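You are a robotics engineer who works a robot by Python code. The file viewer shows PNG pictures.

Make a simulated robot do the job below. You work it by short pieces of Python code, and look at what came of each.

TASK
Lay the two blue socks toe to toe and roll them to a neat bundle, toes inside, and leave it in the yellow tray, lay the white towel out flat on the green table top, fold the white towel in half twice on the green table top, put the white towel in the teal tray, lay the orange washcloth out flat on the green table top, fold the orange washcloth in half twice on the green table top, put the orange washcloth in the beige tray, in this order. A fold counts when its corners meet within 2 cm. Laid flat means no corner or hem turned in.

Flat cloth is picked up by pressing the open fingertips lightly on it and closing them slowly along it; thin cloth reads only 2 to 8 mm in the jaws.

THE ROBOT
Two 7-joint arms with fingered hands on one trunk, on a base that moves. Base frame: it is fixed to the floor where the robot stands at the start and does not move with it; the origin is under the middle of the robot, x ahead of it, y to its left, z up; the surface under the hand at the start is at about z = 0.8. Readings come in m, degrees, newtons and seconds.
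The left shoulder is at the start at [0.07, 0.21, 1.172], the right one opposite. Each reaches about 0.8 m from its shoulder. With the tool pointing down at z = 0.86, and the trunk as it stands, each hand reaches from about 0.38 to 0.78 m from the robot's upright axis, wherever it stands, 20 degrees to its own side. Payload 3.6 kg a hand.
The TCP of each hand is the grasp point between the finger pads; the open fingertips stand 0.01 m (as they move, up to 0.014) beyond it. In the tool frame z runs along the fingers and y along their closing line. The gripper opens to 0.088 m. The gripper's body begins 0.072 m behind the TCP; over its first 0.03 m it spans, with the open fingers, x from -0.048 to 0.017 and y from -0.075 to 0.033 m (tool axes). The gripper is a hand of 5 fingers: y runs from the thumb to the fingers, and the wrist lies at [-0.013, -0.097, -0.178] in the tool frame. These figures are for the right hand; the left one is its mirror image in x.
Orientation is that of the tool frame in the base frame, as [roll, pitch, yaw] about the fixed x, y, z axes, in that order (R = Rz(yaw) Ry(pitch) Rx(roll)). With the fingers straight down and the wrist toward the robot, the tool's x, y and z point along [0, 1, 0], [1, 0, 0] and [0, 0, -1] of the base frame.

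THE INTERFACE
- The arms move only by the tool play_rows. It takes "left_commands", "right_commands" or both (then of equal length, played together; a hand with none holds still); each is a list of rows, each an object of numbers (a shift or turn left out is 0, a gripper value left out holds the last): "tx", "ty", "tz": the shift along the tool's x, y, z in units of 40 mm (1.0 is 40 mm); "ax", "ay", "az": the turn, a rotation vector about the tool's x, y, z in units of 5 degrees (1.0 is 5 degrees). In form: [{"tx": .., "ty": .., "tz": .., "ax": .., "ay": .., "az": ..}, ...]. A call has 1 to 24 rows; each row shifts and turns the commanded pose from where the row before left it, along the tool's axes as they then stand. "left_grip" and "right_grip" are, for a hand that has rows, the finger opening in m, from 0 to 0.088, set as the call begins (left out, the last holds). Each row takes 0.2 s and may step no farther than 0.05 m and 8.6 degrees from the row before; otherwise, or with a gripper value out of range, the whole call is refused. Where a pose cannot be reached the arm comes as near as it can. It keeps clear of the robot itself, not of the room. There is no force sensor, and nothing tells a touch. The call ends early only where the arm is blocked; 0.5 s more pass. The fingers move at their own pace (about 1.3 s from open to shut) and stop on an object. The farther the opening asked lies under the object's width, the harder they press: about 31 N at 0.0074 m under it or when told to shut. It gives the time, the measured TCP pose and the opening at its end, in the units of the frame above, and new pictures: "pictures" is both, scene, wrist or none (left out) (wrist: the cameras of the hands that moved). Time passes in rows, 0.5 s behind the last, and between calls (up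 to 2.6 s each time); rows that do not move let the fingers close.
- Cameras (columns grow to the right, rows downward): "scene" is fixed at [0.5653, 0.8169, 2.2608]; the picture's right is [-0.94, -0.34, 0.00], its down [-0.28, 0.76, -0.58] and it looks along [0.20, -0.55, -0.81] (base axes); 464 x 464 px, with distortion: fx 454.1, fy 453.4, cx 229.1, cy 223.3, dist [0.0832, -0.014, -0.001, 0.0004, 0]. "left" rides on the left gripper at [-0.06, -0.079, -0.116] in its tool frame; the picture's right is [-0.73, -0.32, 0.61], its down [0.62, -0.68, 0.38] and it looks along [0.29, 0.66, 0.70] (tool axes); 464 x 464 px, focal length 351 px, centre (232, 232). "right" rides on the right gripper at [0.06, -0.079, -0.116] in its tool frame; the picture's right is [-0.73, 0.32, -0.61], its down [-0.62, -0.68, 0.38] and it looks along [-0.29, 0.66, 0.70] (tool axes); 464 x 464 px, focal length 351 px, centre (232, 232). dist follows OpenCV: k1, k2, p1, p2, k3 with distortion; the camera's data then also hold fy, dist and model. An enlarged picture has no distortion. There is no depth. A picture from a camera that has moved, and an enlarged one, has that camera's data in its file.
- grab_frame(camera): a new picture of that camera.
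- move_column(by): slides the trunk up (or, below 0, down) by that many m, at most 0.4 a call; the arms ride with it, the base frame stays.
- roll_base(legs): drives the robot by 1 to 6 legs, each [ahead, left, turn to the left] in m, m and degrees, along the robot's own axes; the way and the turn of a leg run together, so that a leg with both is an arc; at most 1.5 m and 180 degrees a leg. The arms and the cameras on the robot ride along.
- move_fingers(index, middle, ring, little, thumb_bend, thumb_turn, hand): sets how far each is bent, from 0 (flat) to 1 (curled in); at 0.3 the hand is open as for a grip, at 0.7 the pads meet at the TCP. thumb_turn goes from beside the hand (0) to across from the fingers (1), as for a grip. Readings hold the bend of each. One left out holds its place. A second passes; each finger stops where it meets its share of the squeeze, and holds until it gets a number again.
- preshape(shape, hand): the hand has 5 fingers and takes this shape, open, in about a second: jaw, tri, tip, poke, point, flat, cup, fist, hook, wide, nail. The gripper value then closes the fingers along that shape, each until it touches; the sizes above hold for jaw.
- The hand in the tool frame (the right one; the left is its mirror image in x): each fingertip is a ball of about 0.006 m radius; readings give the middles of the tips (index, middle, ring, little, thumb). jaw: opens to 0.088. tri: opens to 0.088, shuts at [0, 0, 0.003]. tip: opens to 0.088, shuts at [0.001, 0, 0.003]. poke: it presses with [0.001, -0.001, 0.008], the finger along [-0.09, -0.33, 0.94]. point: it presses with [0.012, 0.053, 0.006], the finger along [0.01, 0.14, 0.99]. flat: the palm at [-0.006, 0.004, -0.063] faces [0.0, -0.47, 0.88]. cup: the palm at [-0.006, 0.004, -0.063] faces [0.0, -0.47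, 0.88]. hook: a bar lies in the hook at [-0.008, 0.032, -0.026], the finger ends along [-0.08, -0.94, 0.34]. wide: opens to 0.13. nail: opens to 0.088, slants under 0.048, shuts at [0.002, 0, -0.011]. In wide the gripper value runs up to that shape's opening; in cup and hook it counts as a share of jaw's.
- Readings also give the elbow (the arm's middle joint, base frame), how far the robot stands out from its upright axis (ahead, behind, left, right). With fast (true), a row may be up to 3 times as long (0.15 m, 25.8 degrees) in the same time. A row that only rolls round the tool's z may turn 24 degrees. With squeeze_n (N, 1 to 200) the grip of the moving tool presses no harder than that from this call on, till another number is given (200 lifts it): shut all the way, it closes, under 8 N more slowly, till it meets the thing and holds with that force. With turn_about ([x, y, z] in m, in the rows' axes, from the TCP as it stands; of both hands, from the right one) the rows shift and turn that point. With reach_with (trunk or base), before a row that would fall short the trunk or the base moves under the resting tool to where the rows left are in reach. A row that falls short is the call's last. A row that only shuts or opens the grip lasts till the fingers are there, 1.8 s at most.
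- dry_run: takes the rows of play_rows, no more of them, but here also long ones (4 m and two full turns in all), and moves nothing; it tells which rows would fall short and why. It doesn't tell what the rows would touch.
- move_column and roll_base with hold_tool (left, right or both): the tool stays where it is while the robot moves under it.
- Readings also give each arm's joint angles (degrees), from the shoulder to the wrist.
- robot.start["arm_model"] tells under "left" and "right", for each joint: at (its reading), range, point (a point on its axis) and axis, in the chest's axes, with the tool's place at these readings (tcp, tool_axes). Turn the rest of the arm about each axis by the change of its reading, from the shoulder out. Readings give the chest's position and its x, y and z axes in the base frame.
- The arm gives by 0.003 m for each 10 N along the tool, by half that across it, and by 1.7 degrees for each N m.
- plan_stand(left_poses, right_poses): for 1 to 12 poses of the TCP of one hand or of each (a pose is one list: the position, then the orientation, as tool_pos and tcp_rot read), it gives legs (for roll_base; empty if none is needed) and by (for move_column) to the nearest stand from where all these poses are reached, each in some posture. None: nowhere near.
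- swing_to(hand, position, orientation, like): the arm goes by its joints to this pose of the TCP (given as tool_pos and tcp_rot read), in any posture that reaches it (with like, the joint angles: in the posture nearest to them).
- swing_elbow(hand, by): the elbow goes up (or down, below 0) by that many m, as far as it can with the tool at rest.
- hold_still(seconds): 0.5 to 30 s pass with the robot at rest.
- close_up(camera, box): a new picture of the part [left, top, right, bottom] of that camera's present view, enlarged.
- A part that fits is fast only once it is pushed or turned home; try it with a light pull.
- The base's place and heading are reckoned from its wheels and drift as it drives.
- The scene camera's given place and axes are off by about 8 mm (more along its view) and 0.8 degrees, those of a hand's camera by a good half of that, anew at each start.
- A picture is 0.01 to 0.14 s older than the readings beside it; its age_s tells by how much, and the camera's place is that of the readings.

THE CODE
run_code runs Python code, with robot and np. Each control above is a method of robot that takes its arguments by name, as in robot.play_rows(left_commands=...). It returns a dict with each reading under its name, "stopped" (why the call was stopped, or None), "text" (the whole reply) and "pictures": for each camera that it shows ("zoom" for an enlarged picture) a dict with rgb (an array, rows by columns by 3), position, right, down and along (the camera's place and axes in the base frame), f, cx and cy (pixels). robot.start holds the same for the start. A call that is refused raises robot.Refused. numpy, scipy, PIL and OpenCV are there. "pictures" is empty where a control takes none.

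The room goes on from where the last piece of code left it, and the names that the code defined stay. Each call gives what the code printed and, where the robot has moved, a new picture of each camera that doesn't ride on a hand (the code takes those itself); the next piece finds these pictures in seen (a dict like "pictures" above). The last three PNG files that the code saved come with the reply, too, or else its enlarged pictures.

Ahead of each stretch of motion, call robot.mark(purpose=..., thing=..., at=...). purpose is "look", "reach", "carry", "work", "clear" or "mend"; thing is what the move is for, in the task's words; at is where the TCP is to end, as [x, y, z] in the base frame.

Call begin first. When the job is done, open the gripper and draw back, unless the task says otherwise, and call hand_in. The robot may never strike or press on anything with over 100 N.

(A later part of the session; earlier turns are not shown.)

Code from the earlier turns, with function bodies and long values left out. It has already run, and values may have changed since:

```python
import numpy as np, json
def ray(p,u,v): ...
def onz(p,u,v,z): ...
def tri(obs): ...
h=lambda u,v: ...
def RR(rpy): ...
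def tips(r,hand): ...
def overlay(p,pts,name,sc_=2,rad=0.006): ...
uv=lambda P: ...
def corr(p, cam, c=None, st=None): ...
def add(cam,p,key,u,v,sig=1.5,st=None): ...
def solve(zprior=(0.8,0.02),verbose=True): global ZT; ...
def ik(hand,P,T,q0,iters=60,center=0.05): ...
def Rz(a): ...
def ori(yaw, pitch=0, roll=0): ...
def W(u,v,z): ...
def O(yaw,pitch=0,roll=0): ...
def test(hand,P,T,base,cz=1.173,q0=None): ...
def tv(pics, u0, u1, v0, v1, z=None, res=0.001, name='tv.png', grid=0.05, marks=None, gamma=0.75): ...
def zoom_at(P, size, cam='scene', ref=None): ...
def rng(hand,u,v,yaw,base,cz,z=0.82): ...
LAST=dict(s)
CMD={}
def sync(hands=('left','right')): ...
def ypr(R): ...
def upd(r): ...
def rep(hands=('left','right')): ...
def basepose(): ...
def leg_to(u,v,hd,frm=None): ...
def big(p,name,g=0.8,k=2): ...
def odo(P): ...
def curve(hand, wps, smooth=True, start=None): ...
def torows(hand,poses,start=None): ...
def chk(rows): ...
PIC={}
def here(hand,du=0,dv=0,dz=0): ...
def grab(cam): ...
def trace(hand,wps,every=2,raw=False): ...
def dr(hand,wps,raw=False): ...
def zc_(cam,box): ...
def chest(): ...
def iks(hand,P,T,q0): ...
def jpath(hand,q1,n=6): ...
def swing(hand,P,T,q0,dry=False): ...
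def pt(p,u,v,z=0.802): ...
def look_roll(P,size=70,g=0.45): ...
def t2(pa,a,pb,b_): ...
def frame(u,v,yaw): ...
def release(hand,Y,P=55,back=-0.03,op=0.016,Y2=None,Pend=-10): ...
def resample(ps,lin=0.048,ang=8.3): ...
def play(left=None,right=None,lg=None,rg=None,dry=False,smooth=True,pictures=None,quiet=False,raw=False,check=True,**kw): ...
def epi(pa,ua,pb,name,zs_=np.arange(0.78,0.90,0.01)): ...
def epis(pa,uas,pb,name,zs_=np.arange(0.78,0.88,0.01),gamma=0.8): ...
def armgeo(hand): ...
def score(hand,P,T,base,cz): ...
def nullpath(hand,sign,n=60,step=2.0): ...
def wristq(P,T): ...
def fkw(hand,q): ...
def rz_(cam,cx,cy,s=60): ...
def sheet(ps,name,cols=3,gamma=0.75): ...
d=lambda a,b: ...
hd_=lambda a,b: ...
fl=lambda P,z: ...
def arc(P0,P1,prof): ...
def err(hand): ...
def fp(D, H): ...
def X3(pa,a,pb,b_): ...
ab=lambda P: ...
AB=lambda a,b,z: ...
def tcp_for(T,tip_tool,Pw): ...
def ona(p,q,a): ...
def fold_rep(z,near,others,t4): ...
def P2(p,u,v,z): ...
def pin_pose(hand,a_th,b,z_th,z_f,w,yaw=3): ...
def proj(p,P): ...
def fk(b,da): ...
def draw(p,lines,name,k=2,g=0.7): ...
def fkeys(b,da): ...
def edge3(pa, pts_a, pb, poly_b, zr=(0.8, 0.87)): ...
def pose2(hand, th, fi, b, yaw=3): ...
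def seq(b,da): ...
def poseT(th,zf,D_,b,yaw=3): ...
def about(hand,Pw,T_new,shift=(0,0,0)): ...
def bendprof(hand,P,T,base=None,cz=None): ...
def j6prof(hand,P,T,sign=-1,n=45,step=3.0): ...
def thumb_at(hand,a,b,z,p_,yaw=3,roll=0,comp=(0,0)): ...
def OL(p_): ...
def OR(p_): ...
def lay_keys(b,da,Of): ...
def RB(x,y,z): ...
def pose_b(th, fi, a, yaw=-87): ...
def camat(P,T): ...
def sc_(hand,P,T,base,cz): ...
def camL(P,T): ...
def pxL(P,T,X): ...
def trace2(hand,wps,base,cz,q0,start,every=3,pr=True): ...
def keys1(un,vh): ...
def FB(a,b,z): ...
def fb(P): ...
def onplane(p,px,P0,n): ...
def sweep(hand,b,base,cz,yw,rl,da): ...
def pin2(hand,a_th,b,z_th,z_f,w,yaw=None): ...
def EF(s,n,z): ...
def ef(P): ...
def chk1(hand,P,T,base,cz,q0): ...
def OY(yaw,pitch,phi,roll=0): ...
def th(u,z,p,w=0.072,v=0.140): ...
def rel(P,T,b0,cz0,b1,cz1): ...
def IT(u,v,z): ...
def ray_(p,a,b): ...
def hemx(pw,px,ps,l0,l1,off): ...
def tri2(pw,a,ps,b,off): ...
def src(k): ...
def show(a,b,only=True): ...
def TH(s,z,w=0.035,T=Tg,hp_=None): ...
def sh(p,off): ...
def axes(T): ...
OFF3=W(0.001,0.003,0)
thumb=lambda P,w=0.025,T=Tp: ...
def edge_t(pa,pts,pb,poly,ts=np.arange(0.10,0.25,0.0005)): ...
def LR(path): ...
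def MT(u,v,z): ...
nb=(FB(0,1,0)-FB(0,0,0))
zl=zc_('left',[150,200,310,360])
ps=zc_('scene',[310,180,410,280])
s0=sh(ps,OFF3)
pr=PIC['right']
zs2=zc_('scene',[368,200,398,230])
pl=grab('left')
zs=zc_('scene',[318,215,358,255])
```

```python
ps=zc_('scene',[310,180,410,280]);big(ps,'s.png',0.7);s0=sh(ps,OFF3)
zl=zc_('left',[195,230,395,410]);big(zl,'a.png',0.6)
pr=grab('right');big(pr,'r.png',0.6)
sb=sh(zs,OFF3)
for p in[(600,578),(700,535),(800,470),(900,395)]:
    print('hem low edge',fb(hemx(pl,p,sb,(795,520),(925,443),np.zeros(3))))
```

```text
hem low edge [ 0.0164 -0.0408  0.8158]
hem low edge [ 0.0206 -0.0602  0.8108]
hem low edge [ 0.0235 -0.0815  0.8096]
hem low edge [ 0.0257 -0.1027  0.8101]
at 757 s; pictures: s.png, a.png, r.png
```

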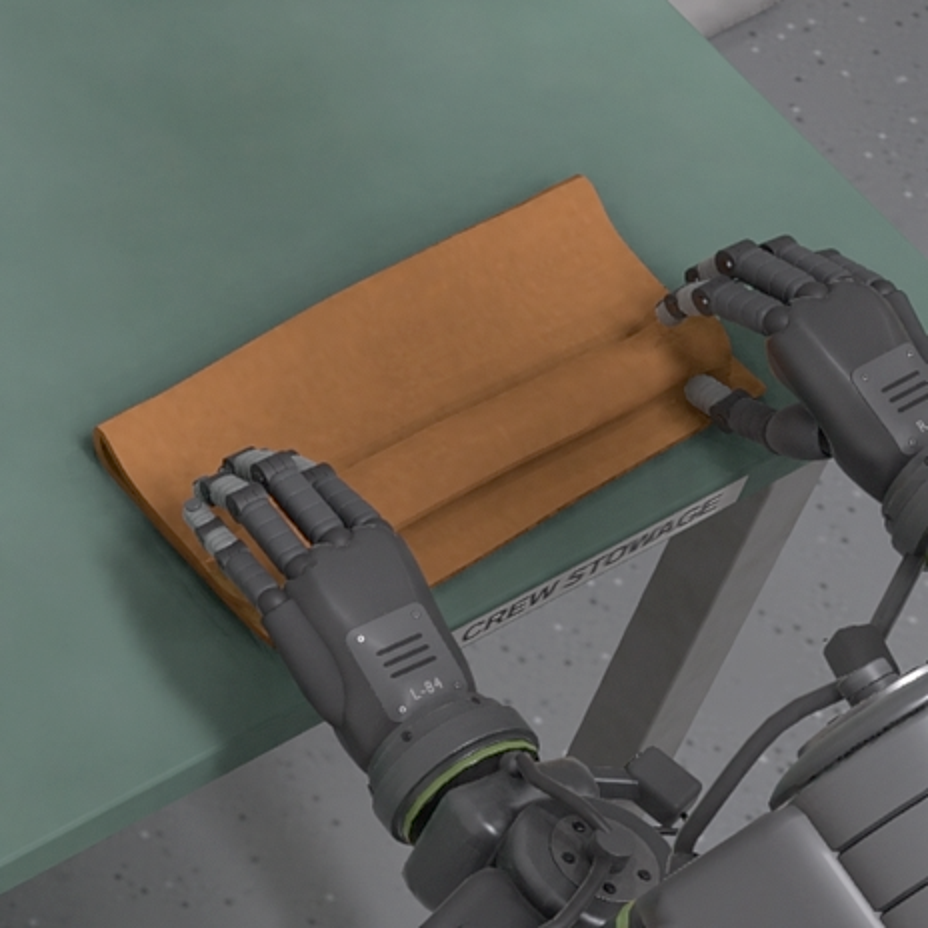

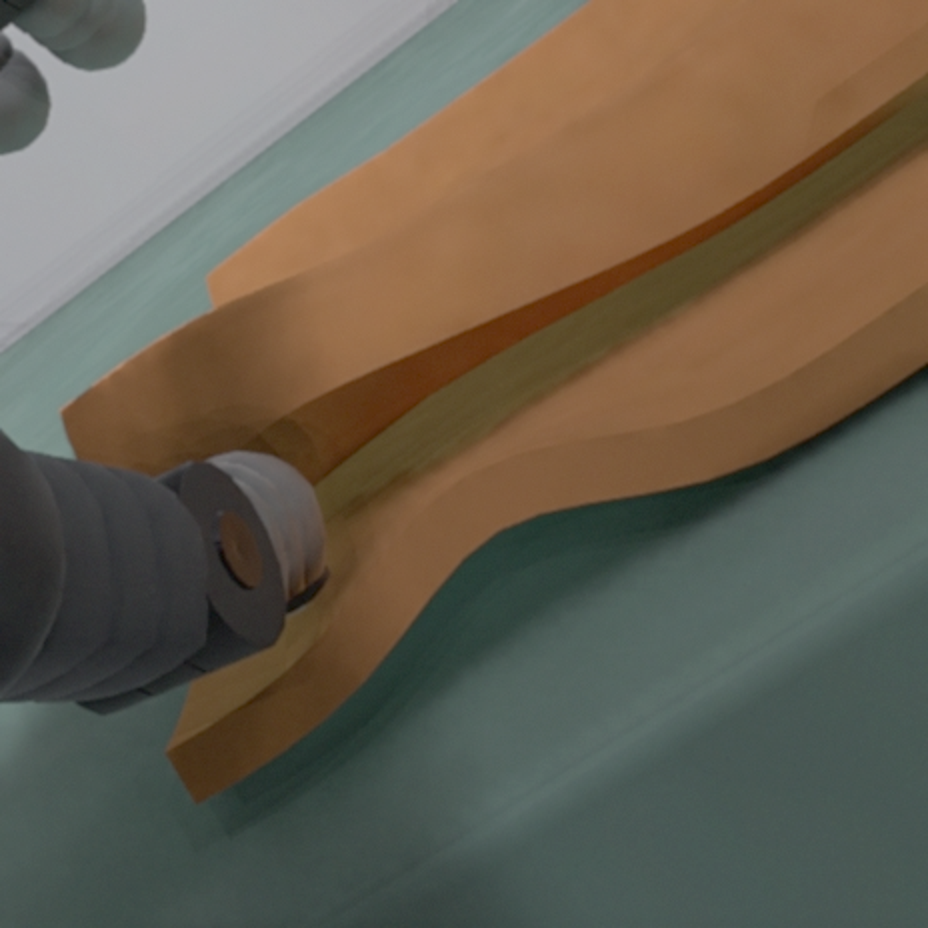

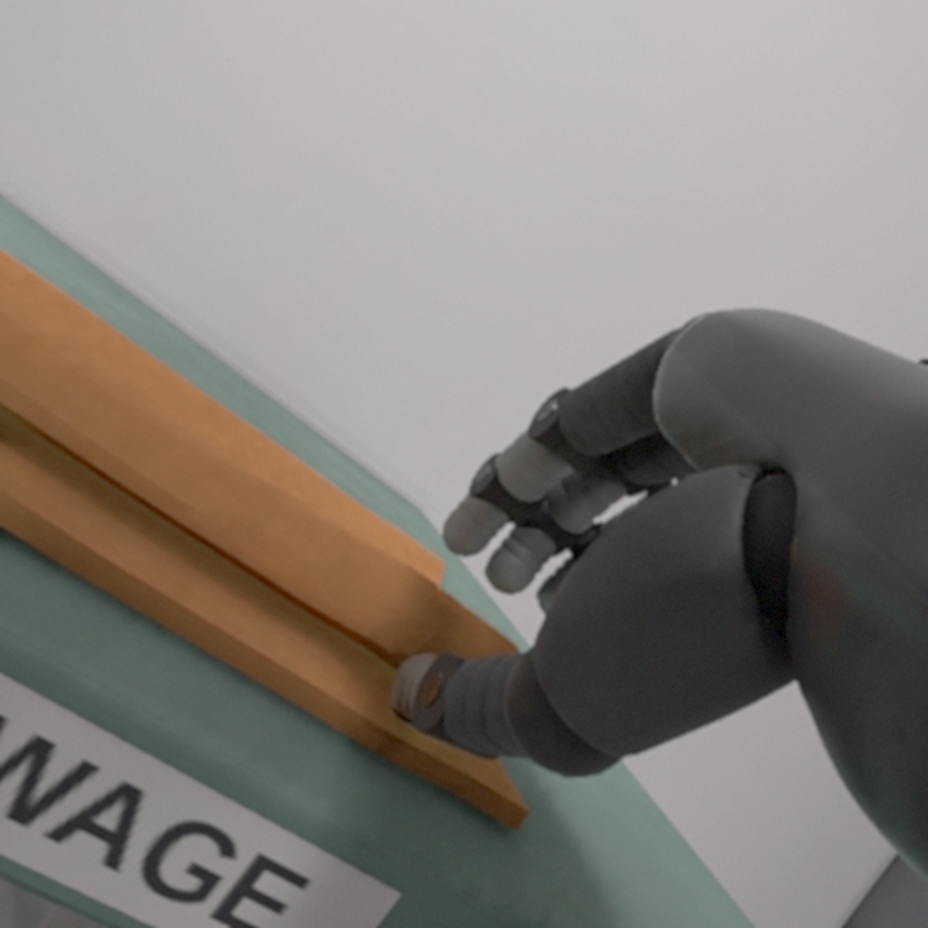

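```python
tt=np.array(LAST['left_fingertips'])[4];print(tt)
def TT(a,b,z,T): return (tcp_for(T,tt,FB(a,b,z)),T)
Ta=O(-10,-49,-1);Tb=O(-20,-50,0)
wl=[(2,*TT(0.013,-0.027,0.8125,O(-5,-48,-2))),(3,*TT(0.034,-0.04,0.8125,Ta)),(3,*TT(0.04,-0.075,0.8127,Tb))]
PR,TR=CMD['right']
wr=[(2,PR+W(-0.004,-0.003,0.016),TR),(3,PR+W(0.01,-0.04,0.05),O(14,-38,2)),(3,W(0.60,-0.11,0.90),O(34,-25,0))]
trace('left',wl+[(10,*TT(0.047,-0.24,0.8127,Tb))],4);trace('right',wr+[(8,W(0.66,-0.12,0.90),O(80,-8,0))],4)
robot.mark(purpose='mend',thing='orange washcloth',at=list(map(float,TT(0.047,-0.26,0.8127,Tb)[0])))
r=play(left=wl,right=wr,pictures='wrist')
print([fb(t) for t in tips(LAST,'left')])
ps=zc_('scene',[310,180,410,280]);big(ps,'s.png',0.7);big(PIC['left'],'l.png',0.6);big(PIC['right'],'r.png',0.6)
```

```text
[-0.0002 -0.0196  0.0036]
4 [  1.  35. -58. 109. -74. -50. 101.] 0.0 0.0 elb [0.207 0.448 0.954] wr [0.36  0.212 0.874]
8 [  4.  33. -58. 106. -78. -38. 103.] 0.0 0.0 elb [0.221 0.439 0.95 ] wr [0.38  0.206 0.87 ]
12 [  5.  23. -59. 101. -77. -39.  96.] 0.0 0.0 elb [0.225 0.388 0.929] wr [0.38  0.147 0.87 ]
16 [  6.  12. -62.  94. -78. -41.  92.] 0.0 0.0 elb [0.233 0.329 0.916] wr [0.379 0.079 0.87 ]
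4 [ -5.  45. -48. 124. -54. -46.  87.] 0.0 0.0 elb [ 0.191 -0.332  0.987] wr [ 0.359 -0.097  0.936]
8 [ 35.  69. -67. 119.  10. -19.  56.] 0.0 0.0 elb [ 0.276 -0.407  1.117] wr [ 0.472 -0.212  1.02 ]
12 [ 102.   54. -141.   99.   23.   12.   57.] 0.0 0.0 elb [ 0.387 -0.365  1.237] wr [ 0.569 -0.242  1.043]
16 [  83.   50. -109.   79.  -39.   45.   99.] 0.0 0.0 elb [ 0.406 -0.346  1.184] wr [ 0.651 -0.241  1.063]
t 759.9 stopped None base [0.117 0.08  0.5  ] chest z 1.2181
  left [0.5626 0.1268 0.8293] [-20.  -50.2   0. ] err mm [ 0.4  0.  -0.7] w 0.0454 q [18, 38, -77, 106, -72, -51, 108] elb [0.278 0.461 0.975] bend [0.38, 0.38, 0.38, 0.39, 0.49, 1.0] tipz [0.8594 0.8589 0.8615 0.8688 0.8119]
  right [ 0.6001 -0.1106  0.8984] [ 33.9 -25.2   0. ] err mm [ 0.1 -0.6 -1.6] w 0.0221 q [39, 70, -72, 119, 4, -19, 63] elb [ 0.282 -0.407  1.121] bend [0.59, 0.59, 0.58, 0.59, 0.6, 1.0] tipz [0.9033 0.9029 0.9054 0.9158 0.888 ]
[array([ 0.0749, -0.091 ,  0.8594]), array([ 0.0794, -0.0786,  0.8589]), array([ 0.0813, -0.0628,  0.8615]), array([ 0.0766, -0.0487,  0.8688]), array([ 0.0405, -0.075 ,  0.8119])]
at 760 s; pictures: scene, s.png, l.png, r.png
```

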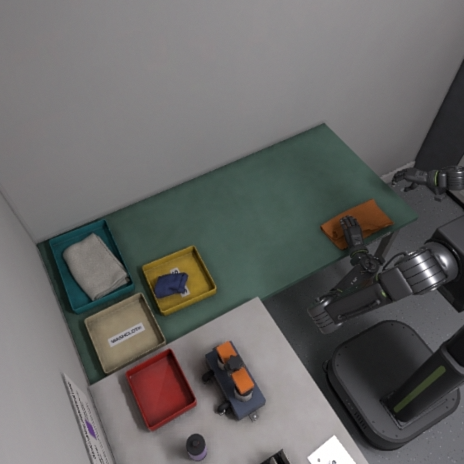

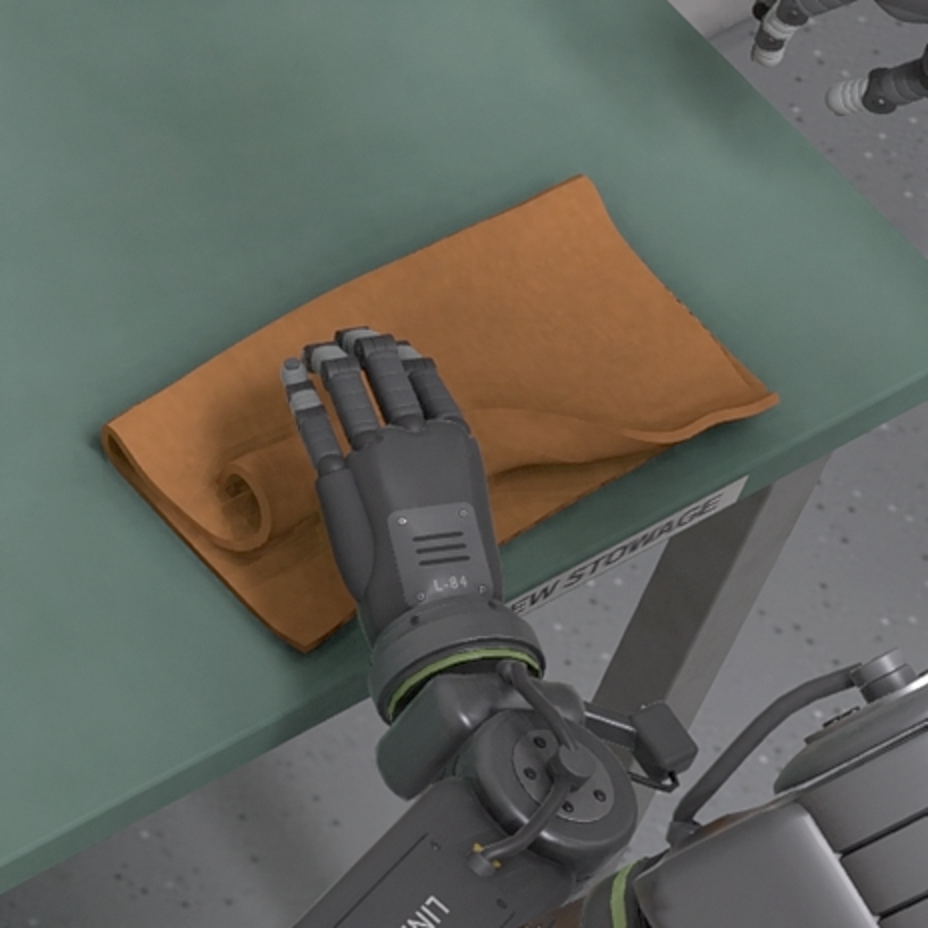

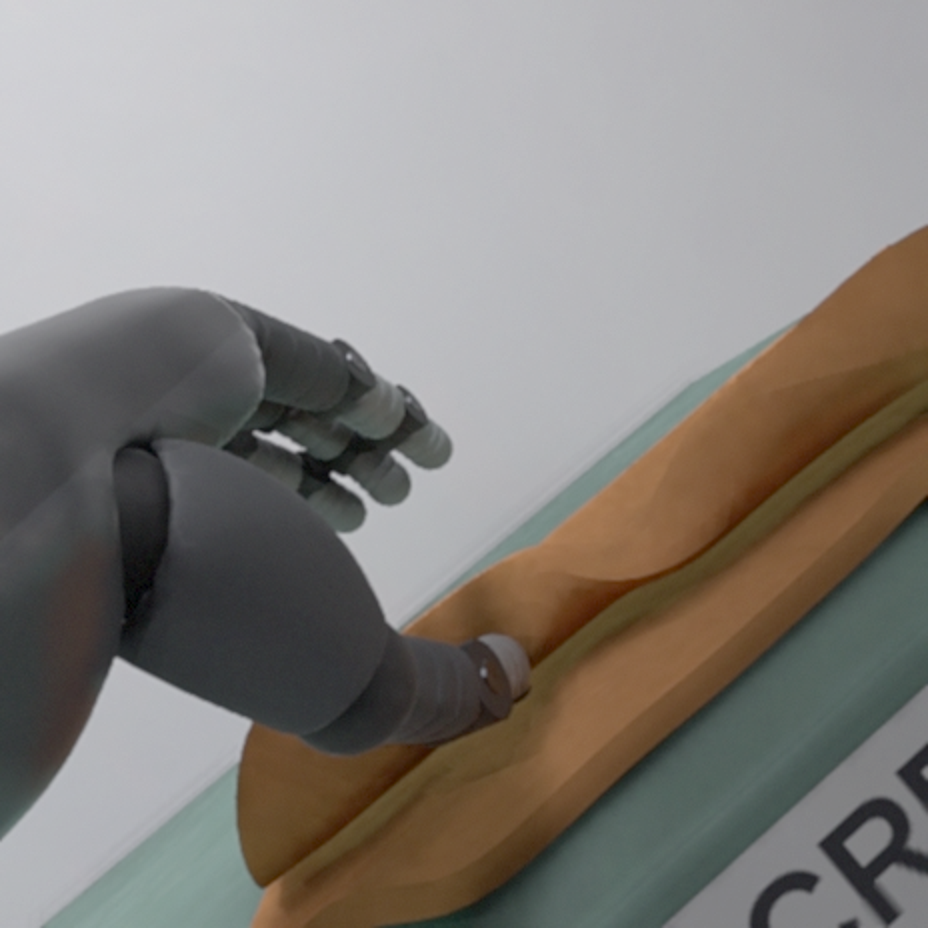

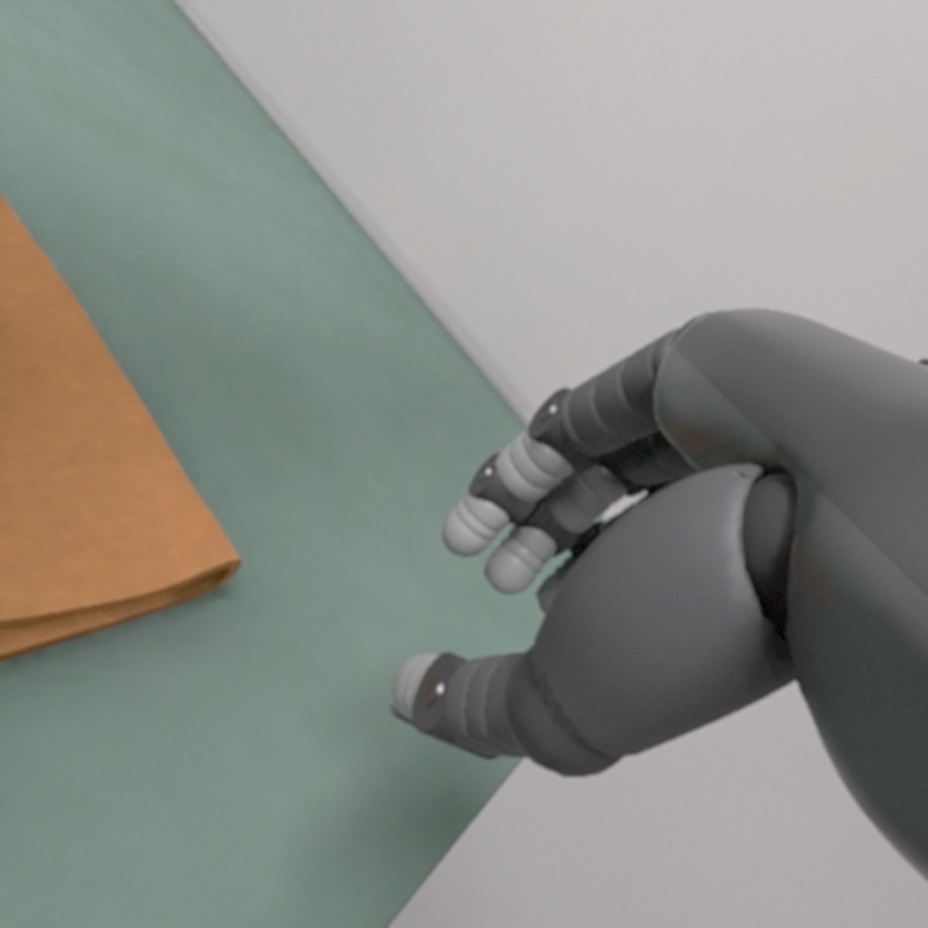

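```python
za=zc_('scene',[315,215,355,255]);big(za,'a.png',0.7)
zb=zc_('scene',[355,195,400,240]);big(zb,'b.png',0.7)
zl=zc_('left',[100,220,344,464]);big(zl,'c.png',0.6)
s0=sh(ps,OFF3)
print('NL',fb(P2(s0,303,648,0.8035)),'top R',fb(P2(s0,778,398,0.809)),'loopL',fb(P2(s0,103,440,0.81)),'loopR',fb(P2(s0,582,176,0.816)))
```

```text
NL [-0.0037 -0.0112  0.8035] top R [ 0.0093 -0.2561  0.809 ] loopL [0.1154 0.009  0.81  ] loopR [ 0.1389 -0.2489  0.816 ]
at 760 s; pictures: a.png, b.png, c.png
```

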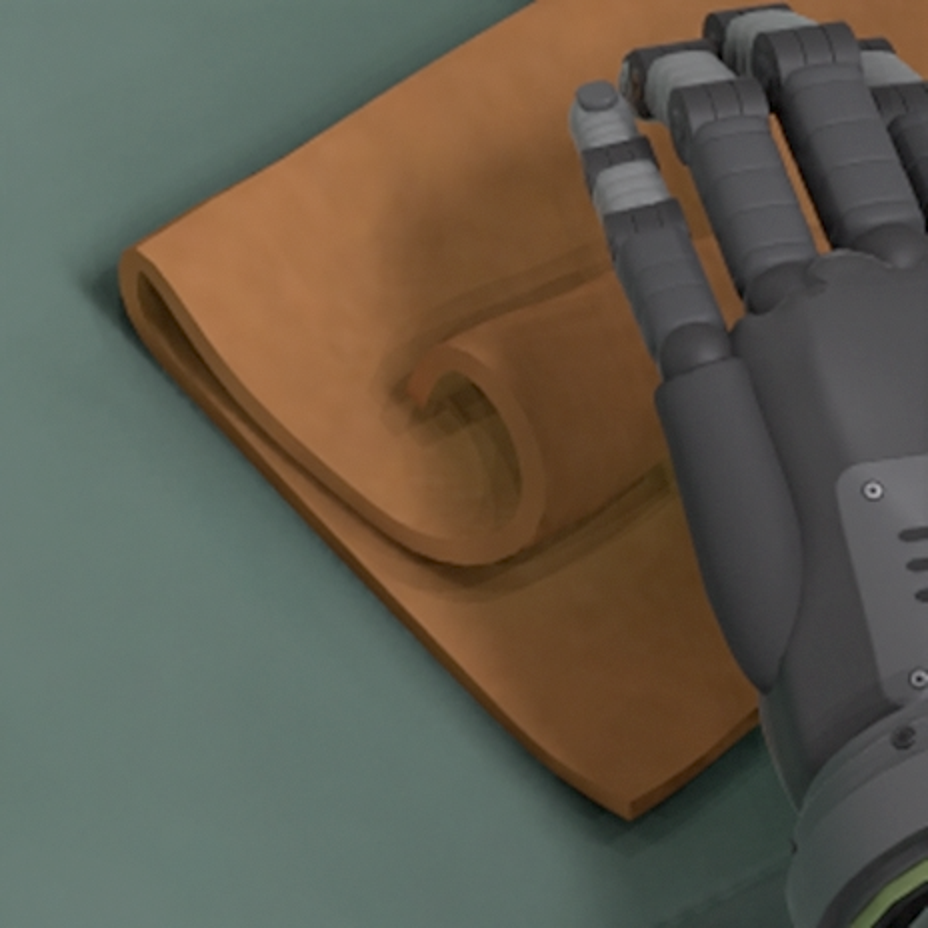

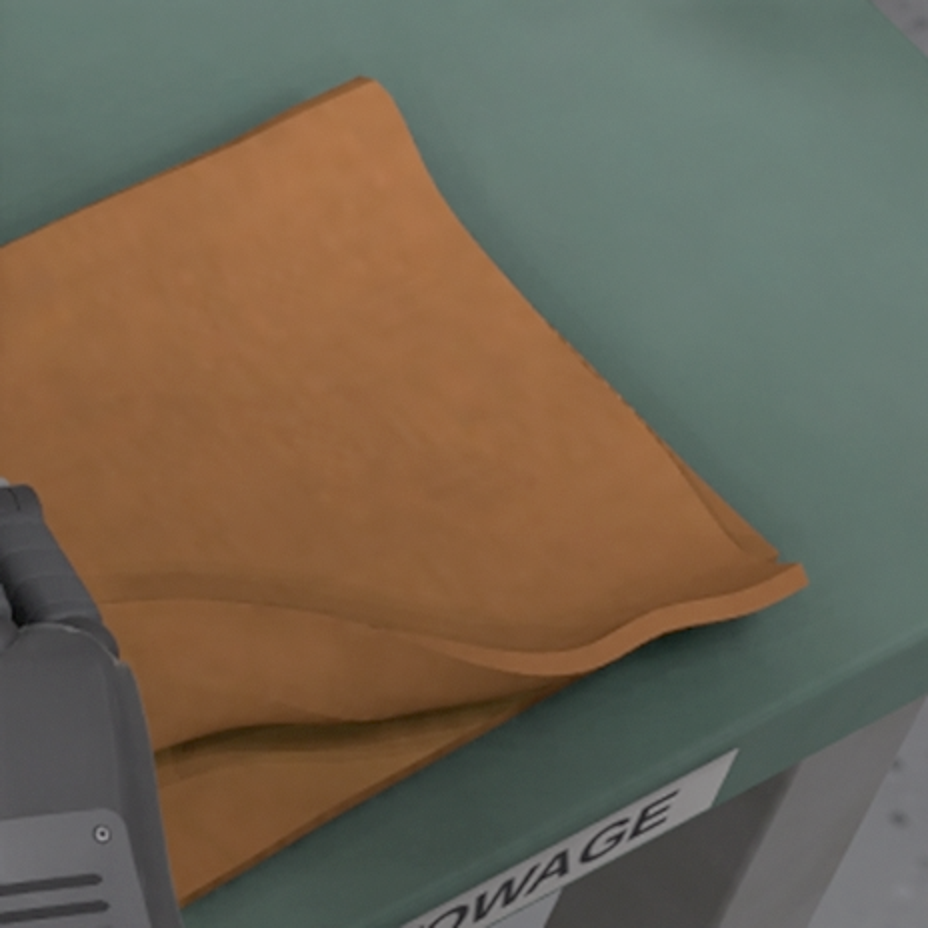

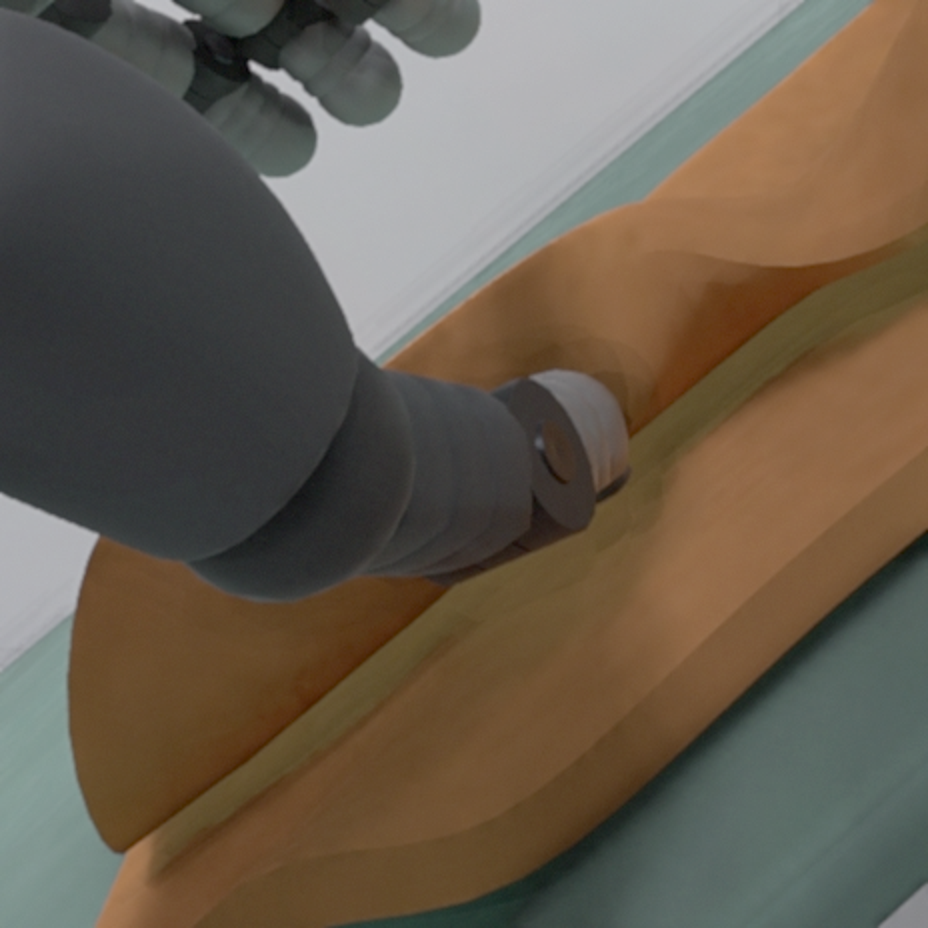

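```python
sa_=sh(za,OFF3);sb_=sh(zb,OFF3)
print('bottom edge',[fb(P2(sa_,*p,0.8035)).tolist() for p in[(630,803),(530,733),(400,592),(290,485),(200,392)]])
for b0 in(0.004,0.007):
    Q=np.array([fb(onplane(sa_,p,FB(0,b0,0.8),nb)) for p in [(170,375),(130,320),(118,275),(137,245),(165,275),(215,350),(280,420),(350,485),(420,535)]]);print(b0);print(Q[:,[0,2]].T)
for b0 in(0.0,-0.005):
    Q=np.array([fb(onplane(sa_,p,FB(0,b0,0.8),nb)) for p in [(420,555),(480,562),(540,520),(540,450),(505,375),(452,345),(420,365),(412,400)]]);print('scroll',b0);print(Q[:,[0,2]].T)
pr=PIC['right']
zr=zc_('right',[0,250,130,380]);big(zr,'a.png',0.6)
print('loopR tri',tri2(pr,(240,560),sb_,(380,85),np.zeros(3)))
```

```text
bottom edge [[-0.0034, -0.0125, 0.8035], [0.0149, -0.0055, 0.8035], [0.0472, -0.0018, 0.8035], [0.0729, 0.0027, 0.8035], [0.0952, 0.0059, 0.8035]]
0.004
[[0.1048 0.1171 0.1226 0.1202 0.1121 0.0964 0.078  0.0592 0.0416]
 [0.7947 0.7949 0.801  0.8129 0.8145 0.813  0.8167 0.8228 0.8318]]
0.007
[[0.1018 0.1141 0.1196 0.1171 0.1091 0.0935 0.0751 0.0564 0.0389]
 [0.8006 0.8007 0.8068 0.8186 0.8203 0.8187 0.8224 0.8285 0.8375]]
scroll 0.0
[[0.0439 0.0314 0.0224 0.0269 0.0386 0.051  0.0562 0.0556]
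 [0.8202 0.8351 0.8594 0.8732 0.8788 0.8709 0.8586 0.8495]]
scroll -0.005
[[0.0484 0.0358 0.0268 0.0314 0.0431 0.0556 0.0608 0.0602]
 [0.8107 0.8257 0.8502 0.864  0.8697 0.8618 0.8493 0.8401]]
loopR tri (array([ 0.638, -0.047,  0.821]), np.float64(0.0027))
at 760 s; pictures: a.png
```

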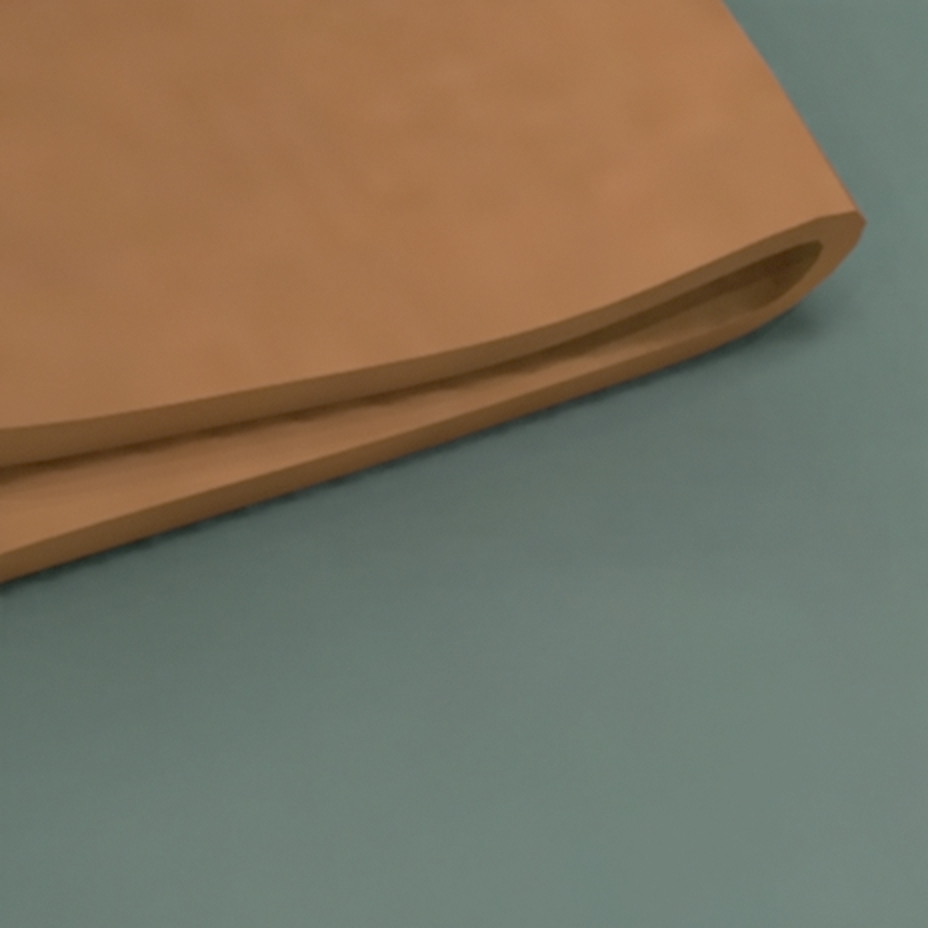

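```python
def ftip(hand,w,i=0):
    half=w/2+0.0062;x=[0.005,-0.009,-0.023,-0.036][i]*(1 if hand=='right' else -1)
    return np.array([x,half,0.003])
TLa=O(-82,3,0);TRa=O(84,0,0)
PLa=tcp_for(TLa,ftip('left',0.04),FB(0.099,-0.012,0.8175));PRa=tcp_for(TRa,ftip('right',0.04),FB(0.115,-0.228,0.8175))
PL,TL=CMD['left']
wl=[(2,PL+W(-0.022,0.004,0.004),TL),(3,PL+W(-0.035,0.03,0.05),O(-32,-38,0)),(5,W(0.575,0.205,0.895),O(-64,-12,0)),(4,PLa+W(0,0,0.045),TLa)]
wr=[(7,W(0.625,-0.085,0.89),O(62,-10,0)),(7,PRa+W(0,0,0.04),TRa)]
trace('left',wl+[(3,PLa,TLa)],4);trace('right',wr+[(3,PRa,TRa)],4)
play(left=wl,right=wr,dry=True)
```

```text
4 [ 15.  50. -70. 123. -54. -41.  92.] 0.0 0.0 elb [0.253 0.507 1.008] wr [0.366 0.247 0.934]
8 [ 58.  63. -95. 123.  12. -18.  51.] 0.0 0.0 elb [0.324 0.553 1.129] wr [0.459 0.317 1.02 ]
12 [ 105.   39. -144.  101.  -15.   13.   97.] 0.0 0.0 elb [0.434 0.472 1.261] wr [0.579 0.322 1.056]
16 [  80.   42. -112.   88.  -66.   36.  126.] 0.0 0.0 elb [0.428 0.477 1.164] wr [0.617 0.304 1.022]
4 [  84.   62. -117.  108.   67.   -7.    9.] 0.0 0.0 elb [ 0.355 -0.389  1.189] wr [ 0.535 -0.213  1.039]
8 [ 103.   46. -142.   99.   -8.   12.   90.] 0.0 0.0 elb [ 0.419 -0.335  1.247] wr [ 0.584 -0.196  1.049]
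12 [  85.   47. -116.   92.  -57.   31.  123.] 0.0 0.0 elb [ 0.42  -0.333  1.188] wr [ 0.611 -0.164  1.045]
16 [  71.   44. -100.   85.  -68.   41.  120.] 0.0 0.0 elb [ 0.419 -0.32   1.137] wr [ 0.624 -0.151  1.014]
14 rows: every row is in reach
at 760 s; pictures: scene
```

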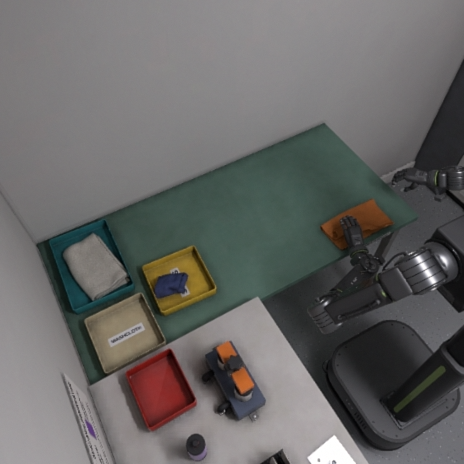

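```python
robot.mark(purpose='mend',thing='orange washcloth',at=list(map(float,PLa)))
cl=curve('left',wl);cr=curve('right',wr)
play(left=cl[:5],right=cr[:5],raw=True,rg=0.04,quiet=True)
r=play(left=cl[5:],right=cr[5:],raw=True,lg=0.04,pictures='wrist')
ps=zc_('scene',[310,180,410,280]);big(ps,'s.png',0.7);big(PIC['left'],'l.png',0.6);big(PIC['right'],'r.png',0.6)
for hd in('left','right'): print(hd,[fb(t).tolist() for t in tips(LAST,hd)])
```

```text
t 764.1 stopped None base [0.117 0.08  0.5  ] chest z 1.2174
  left [0.617  0.2166 0.8685] [-82.2   2.9   0.3] err mm [0.5 0.5 1.6] w 0.0403 q [106, 30, -148, 93, -14, 22, 93] elb [0.46  0.428 1.267] bend [0.52, 0.52, 0.52, 0.51, 0.53, 1.0] tipz [0.8642 0.8645 0.8681 0.8769 0.866 ]
  right [ 0.6217 -0.0544  0.8616] [84.1 -0.1 -0.1] err mm [-0.  -0.9  1.1] w 0.0383 q [103, 31, -148, 90, -6, 24, 82] elb [ 0.463 -0.271  1.253] bend [0.52, 0.51, 0.52, 0.52, 0.54, 1.0] tipz [0.858  0.8575 0.8603 0.8722 0.8581]
left [[0.0997, -0.0114, 0.8642], [0.1129, -0.0089, 0.8645], [0.1262, -0.0054, 0.8681], [0.1406, -0.007, 0.8769], [0.0941, 0.0421, 0.866]]
right [[0.1152, -0.2293, 0.858], [0.1301, -0.2286, 0.8575], [0.1428, -0.23, 0.8603], [0.1552, -0.2295, 0.8722], [0.1181, -0.281, 0.8581]]
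at 764 s; pictures: scene, s.png, l.png, r.png
```

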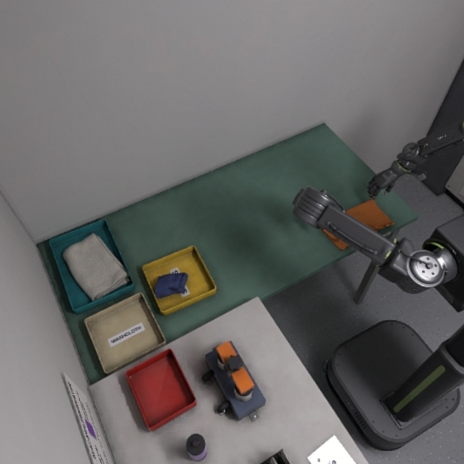

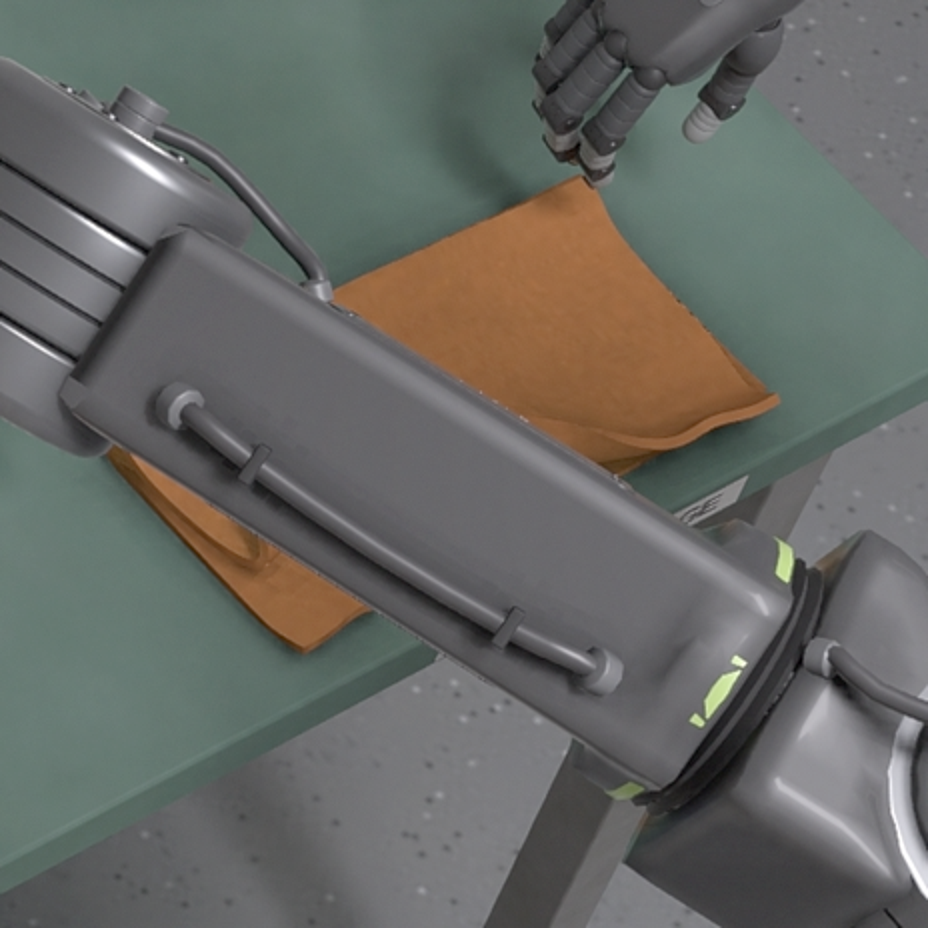

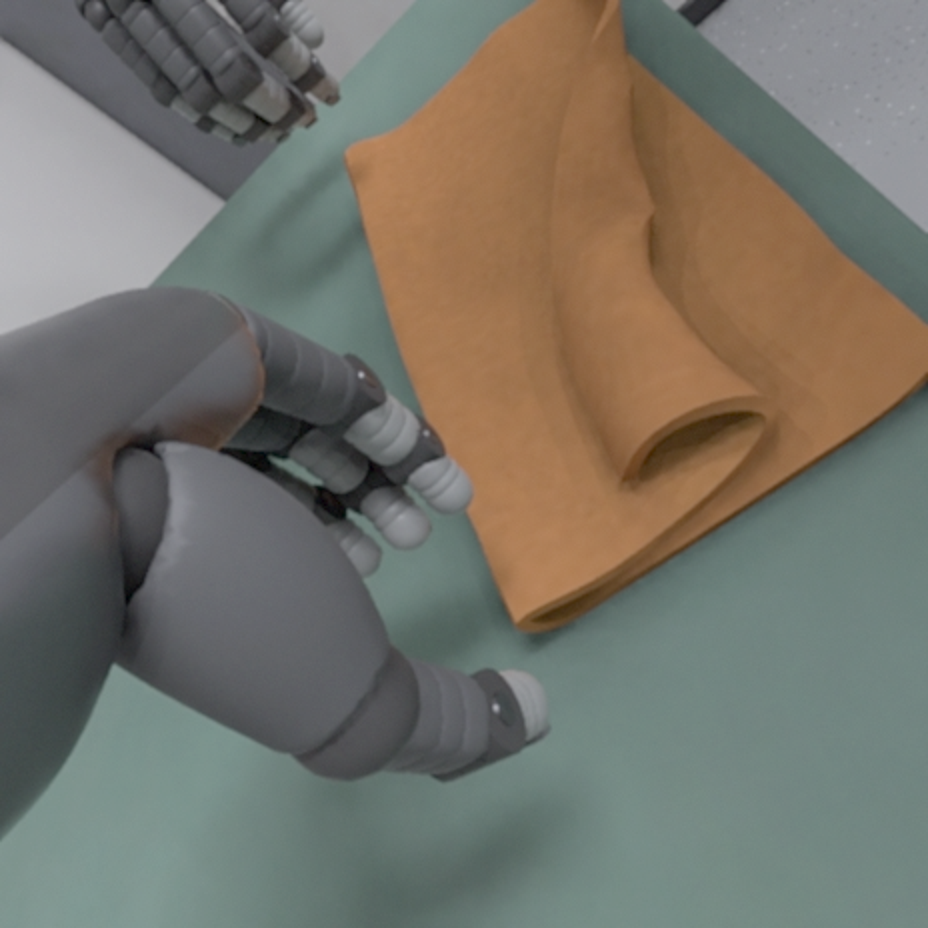

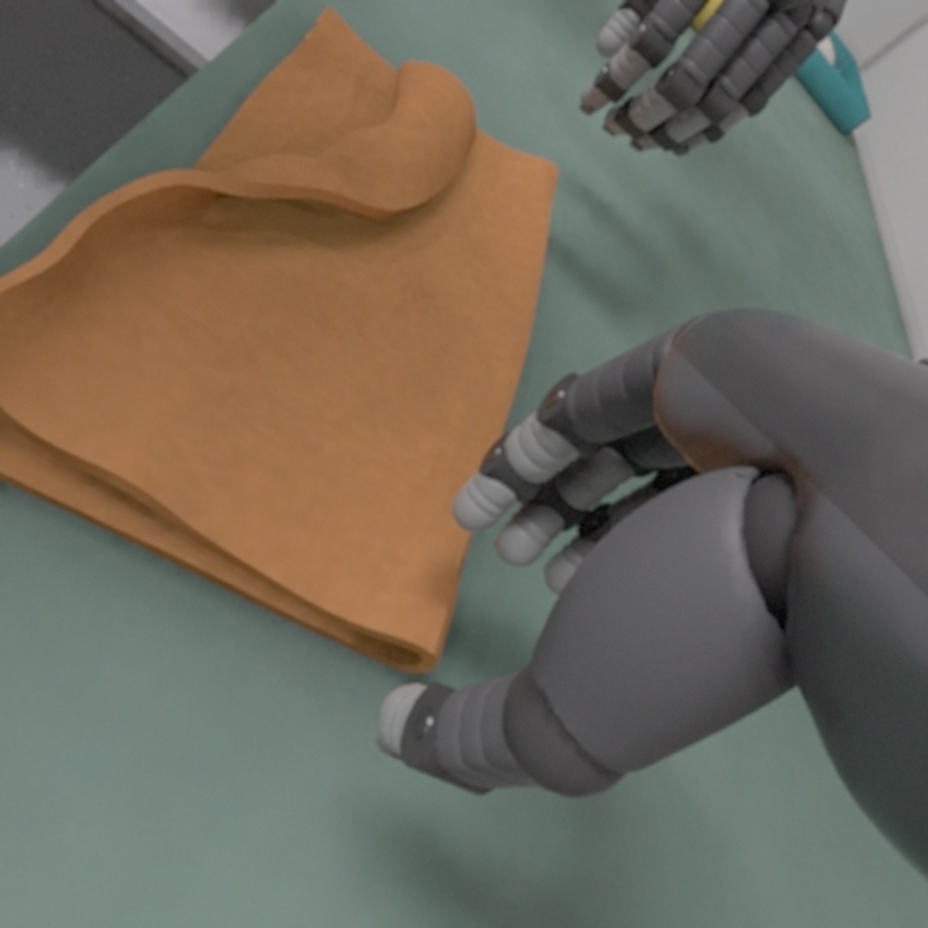

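```python
pl=PIC['left'];pr=PIC['right'];Z=np.zeros(3)
def tri(pa,a,pb,b):
    C,d1=ray_(pa,*a);S,d2=ray_(pb,*b)
    t=np.linalg.lstsq(np.c_[d1,-d2],S-C,rcond=None)[0];A=C+t[0]*d1;B=S+t[1]*d2
    return (A+B)/2,round(float(np.linalg.norm(A-B)),4)
for nm,a,b in[('loopL',(514,620),(556,163)),('loopR',(346,153),(440,655))]:
    X,e=tri(pl,a,pr,b);print(nm,fb(X),e)
X,e=tri(pl,(514,620),sa_,(130,250));print('loopL w scene',fb(X),e)
X,e=tri(pr,(440,655),sb_,(375,80));print('loopR w scene',fb(X),e)
print('scroll corner',fb(P2(pl,625,482,0.809)),'NL',fb(P2(pr,330,8,0.8035)))
for o in edge3(pl,[(640,447),(680,412),(720,400),(762,398),(772,418),(745,465)],sa_,[(412,400),(420,365),(452,345),(505,375),(540,450),(540,520),(480,562),(420,555)],zr=(0.80,0.86)): print(fb(o[0]),round(o[1],1))
print('left side',[fb(P2(pl,*p,0.8035)).tolist() for p in[(620,588),(750,500),(880,415),(925,375)]])
print('right side',[fb(P2(pr,*p,0.8035)).tolist() for p in[(340,637),(200,570),(5,475)]],'top',[fb(P2(pr,*p,0.808)).tolist() for p in[(250,565),(100,467),(5,410)]])
PL0_,PR0_=pl,pr
```

```text
loopL [0.1112 0.0078 0.8243] 0.0019
loopR [ 0.1375 -0.2446  0.8218] 0.003
loopL w scene [ 0.1358 -0.0105  0.7815] 0.0009
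loopR w scene [ 0.136  -0.2457  0.8238] 0.0037
scroll corner [ 0.0746 -0.0215  0.809 ] NL [-0.0089 -0.0011  0.8035]
[0.0552 0.001  0.8594] 0.0
[ 0.0521 -0.0303  0.8128] 0.0
[ 0.0405 -0.0196  0.8258] 0.0
[ 0.0317 -0.0075  0.8382] 0.0
[ 0.0321 -0.0037  0.8352] 0.1
[ 0.0435 -0.006   0.8158] 0.0
left side [[0.0887, 0.0039, 0.8035], [0.0476, -0.0025, 0.8035], [0.0121, -0.0075, 0.8035], [-0.0005, -0.0115, 0.8035]]
right side [[0.118, -0.2464, 0.8035], [0.0767, -0.2512, 0.8035], [0.0295, -0.2564, 0.8035]] top [[0.086, -0.2451, 0.808], [0.0437, -0.2447, 0.808], [0.0207, -0.2455, 0.808]]
at 764 s; pictures: none, as the robot has not moved
```

```python
def IL(a,b,z,T=TLa): return tcp_for(T,np.array(LAST['left_fingertips'])[0],FB(a,b,z))
def IR(a,b,z,T=TRa): return tcp_for(T,np.array(LAST['right_fingertips'])[0],FB(a,b,z))
wl=[(3,IL(0.094,-0.010,0.826),TLa),(2,IL(0.094,-0.010,0.8165),TLa),(4,IL(0.114,-0.009,0.8165),TLa)]
wr=[(3,IR(0.116,-0.229,0.826),TRa),(2,IR(0.116,-0.229,0.8165),TRa),(4,IR(0.130,-0.2285,0.8165),TRa)]
r=play(left=wl,right=wr,pictures='wrist',smooth=False)
ps=zc_('scene',[310,180,410,280]);big(ps,'s.png',0.7);big(PIC['left'],'l.png',0.6);big(PIC['right'],'r.png',0.6)
for hd in('left','right'): print(hd,[fb(t).tolist() for t in tips(LAST,hd)])
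```

```text
t 766.5 stopped None base [0.117 0.08  0.5  ] chest z 1.2178
  left [0.6322 0.2178 0.8221] [-82.1   3.    0.3] err mm [ 0.8 -0.4  1.2] w 0.0403 q [91, 33, -134, 82, -35, 26, 104] elb [0.459 0.44  1.202] bend [0.52, 0.52, 0.52, 0.51, 0.53, 1.0] tipz [0.8177 0.8181 0.8217 0.8305 0.8196]
  right [ 0.6378 -0.0543  0.8204] [84.1 -0.1 -0.1] err mm [1.3 0.  0.3] w 0.0391 q [90, 33, -134, 80, -25, 28, 93] elb [ 0.459 -0.279  1.194] bend [0.52, 0.52, 0.52, 0.52, 0.54, 1.0] tipz [0.8168 0.8175 0.8191 0.831  0.8169]
left [[0.1148, -0.0094, 0.8177], [0.128, -0.0068, 0.8181], [0.1413, -0.0033, 0.8217], [0.1557, -0.0049, 0.8305], [0.1091, 0.0442, 0.8196]]
right [[0.1313, -0.2284, 0.8168], [0.1448, -0.2287, 0.8175], [0.1589, -0.229, 0.8191], [0.1713, -0.2286, 0.831], [0.1341, -0.2801, 0.8169]]
at 767 s; pictures: scene, s.png, l.png, r.png
```

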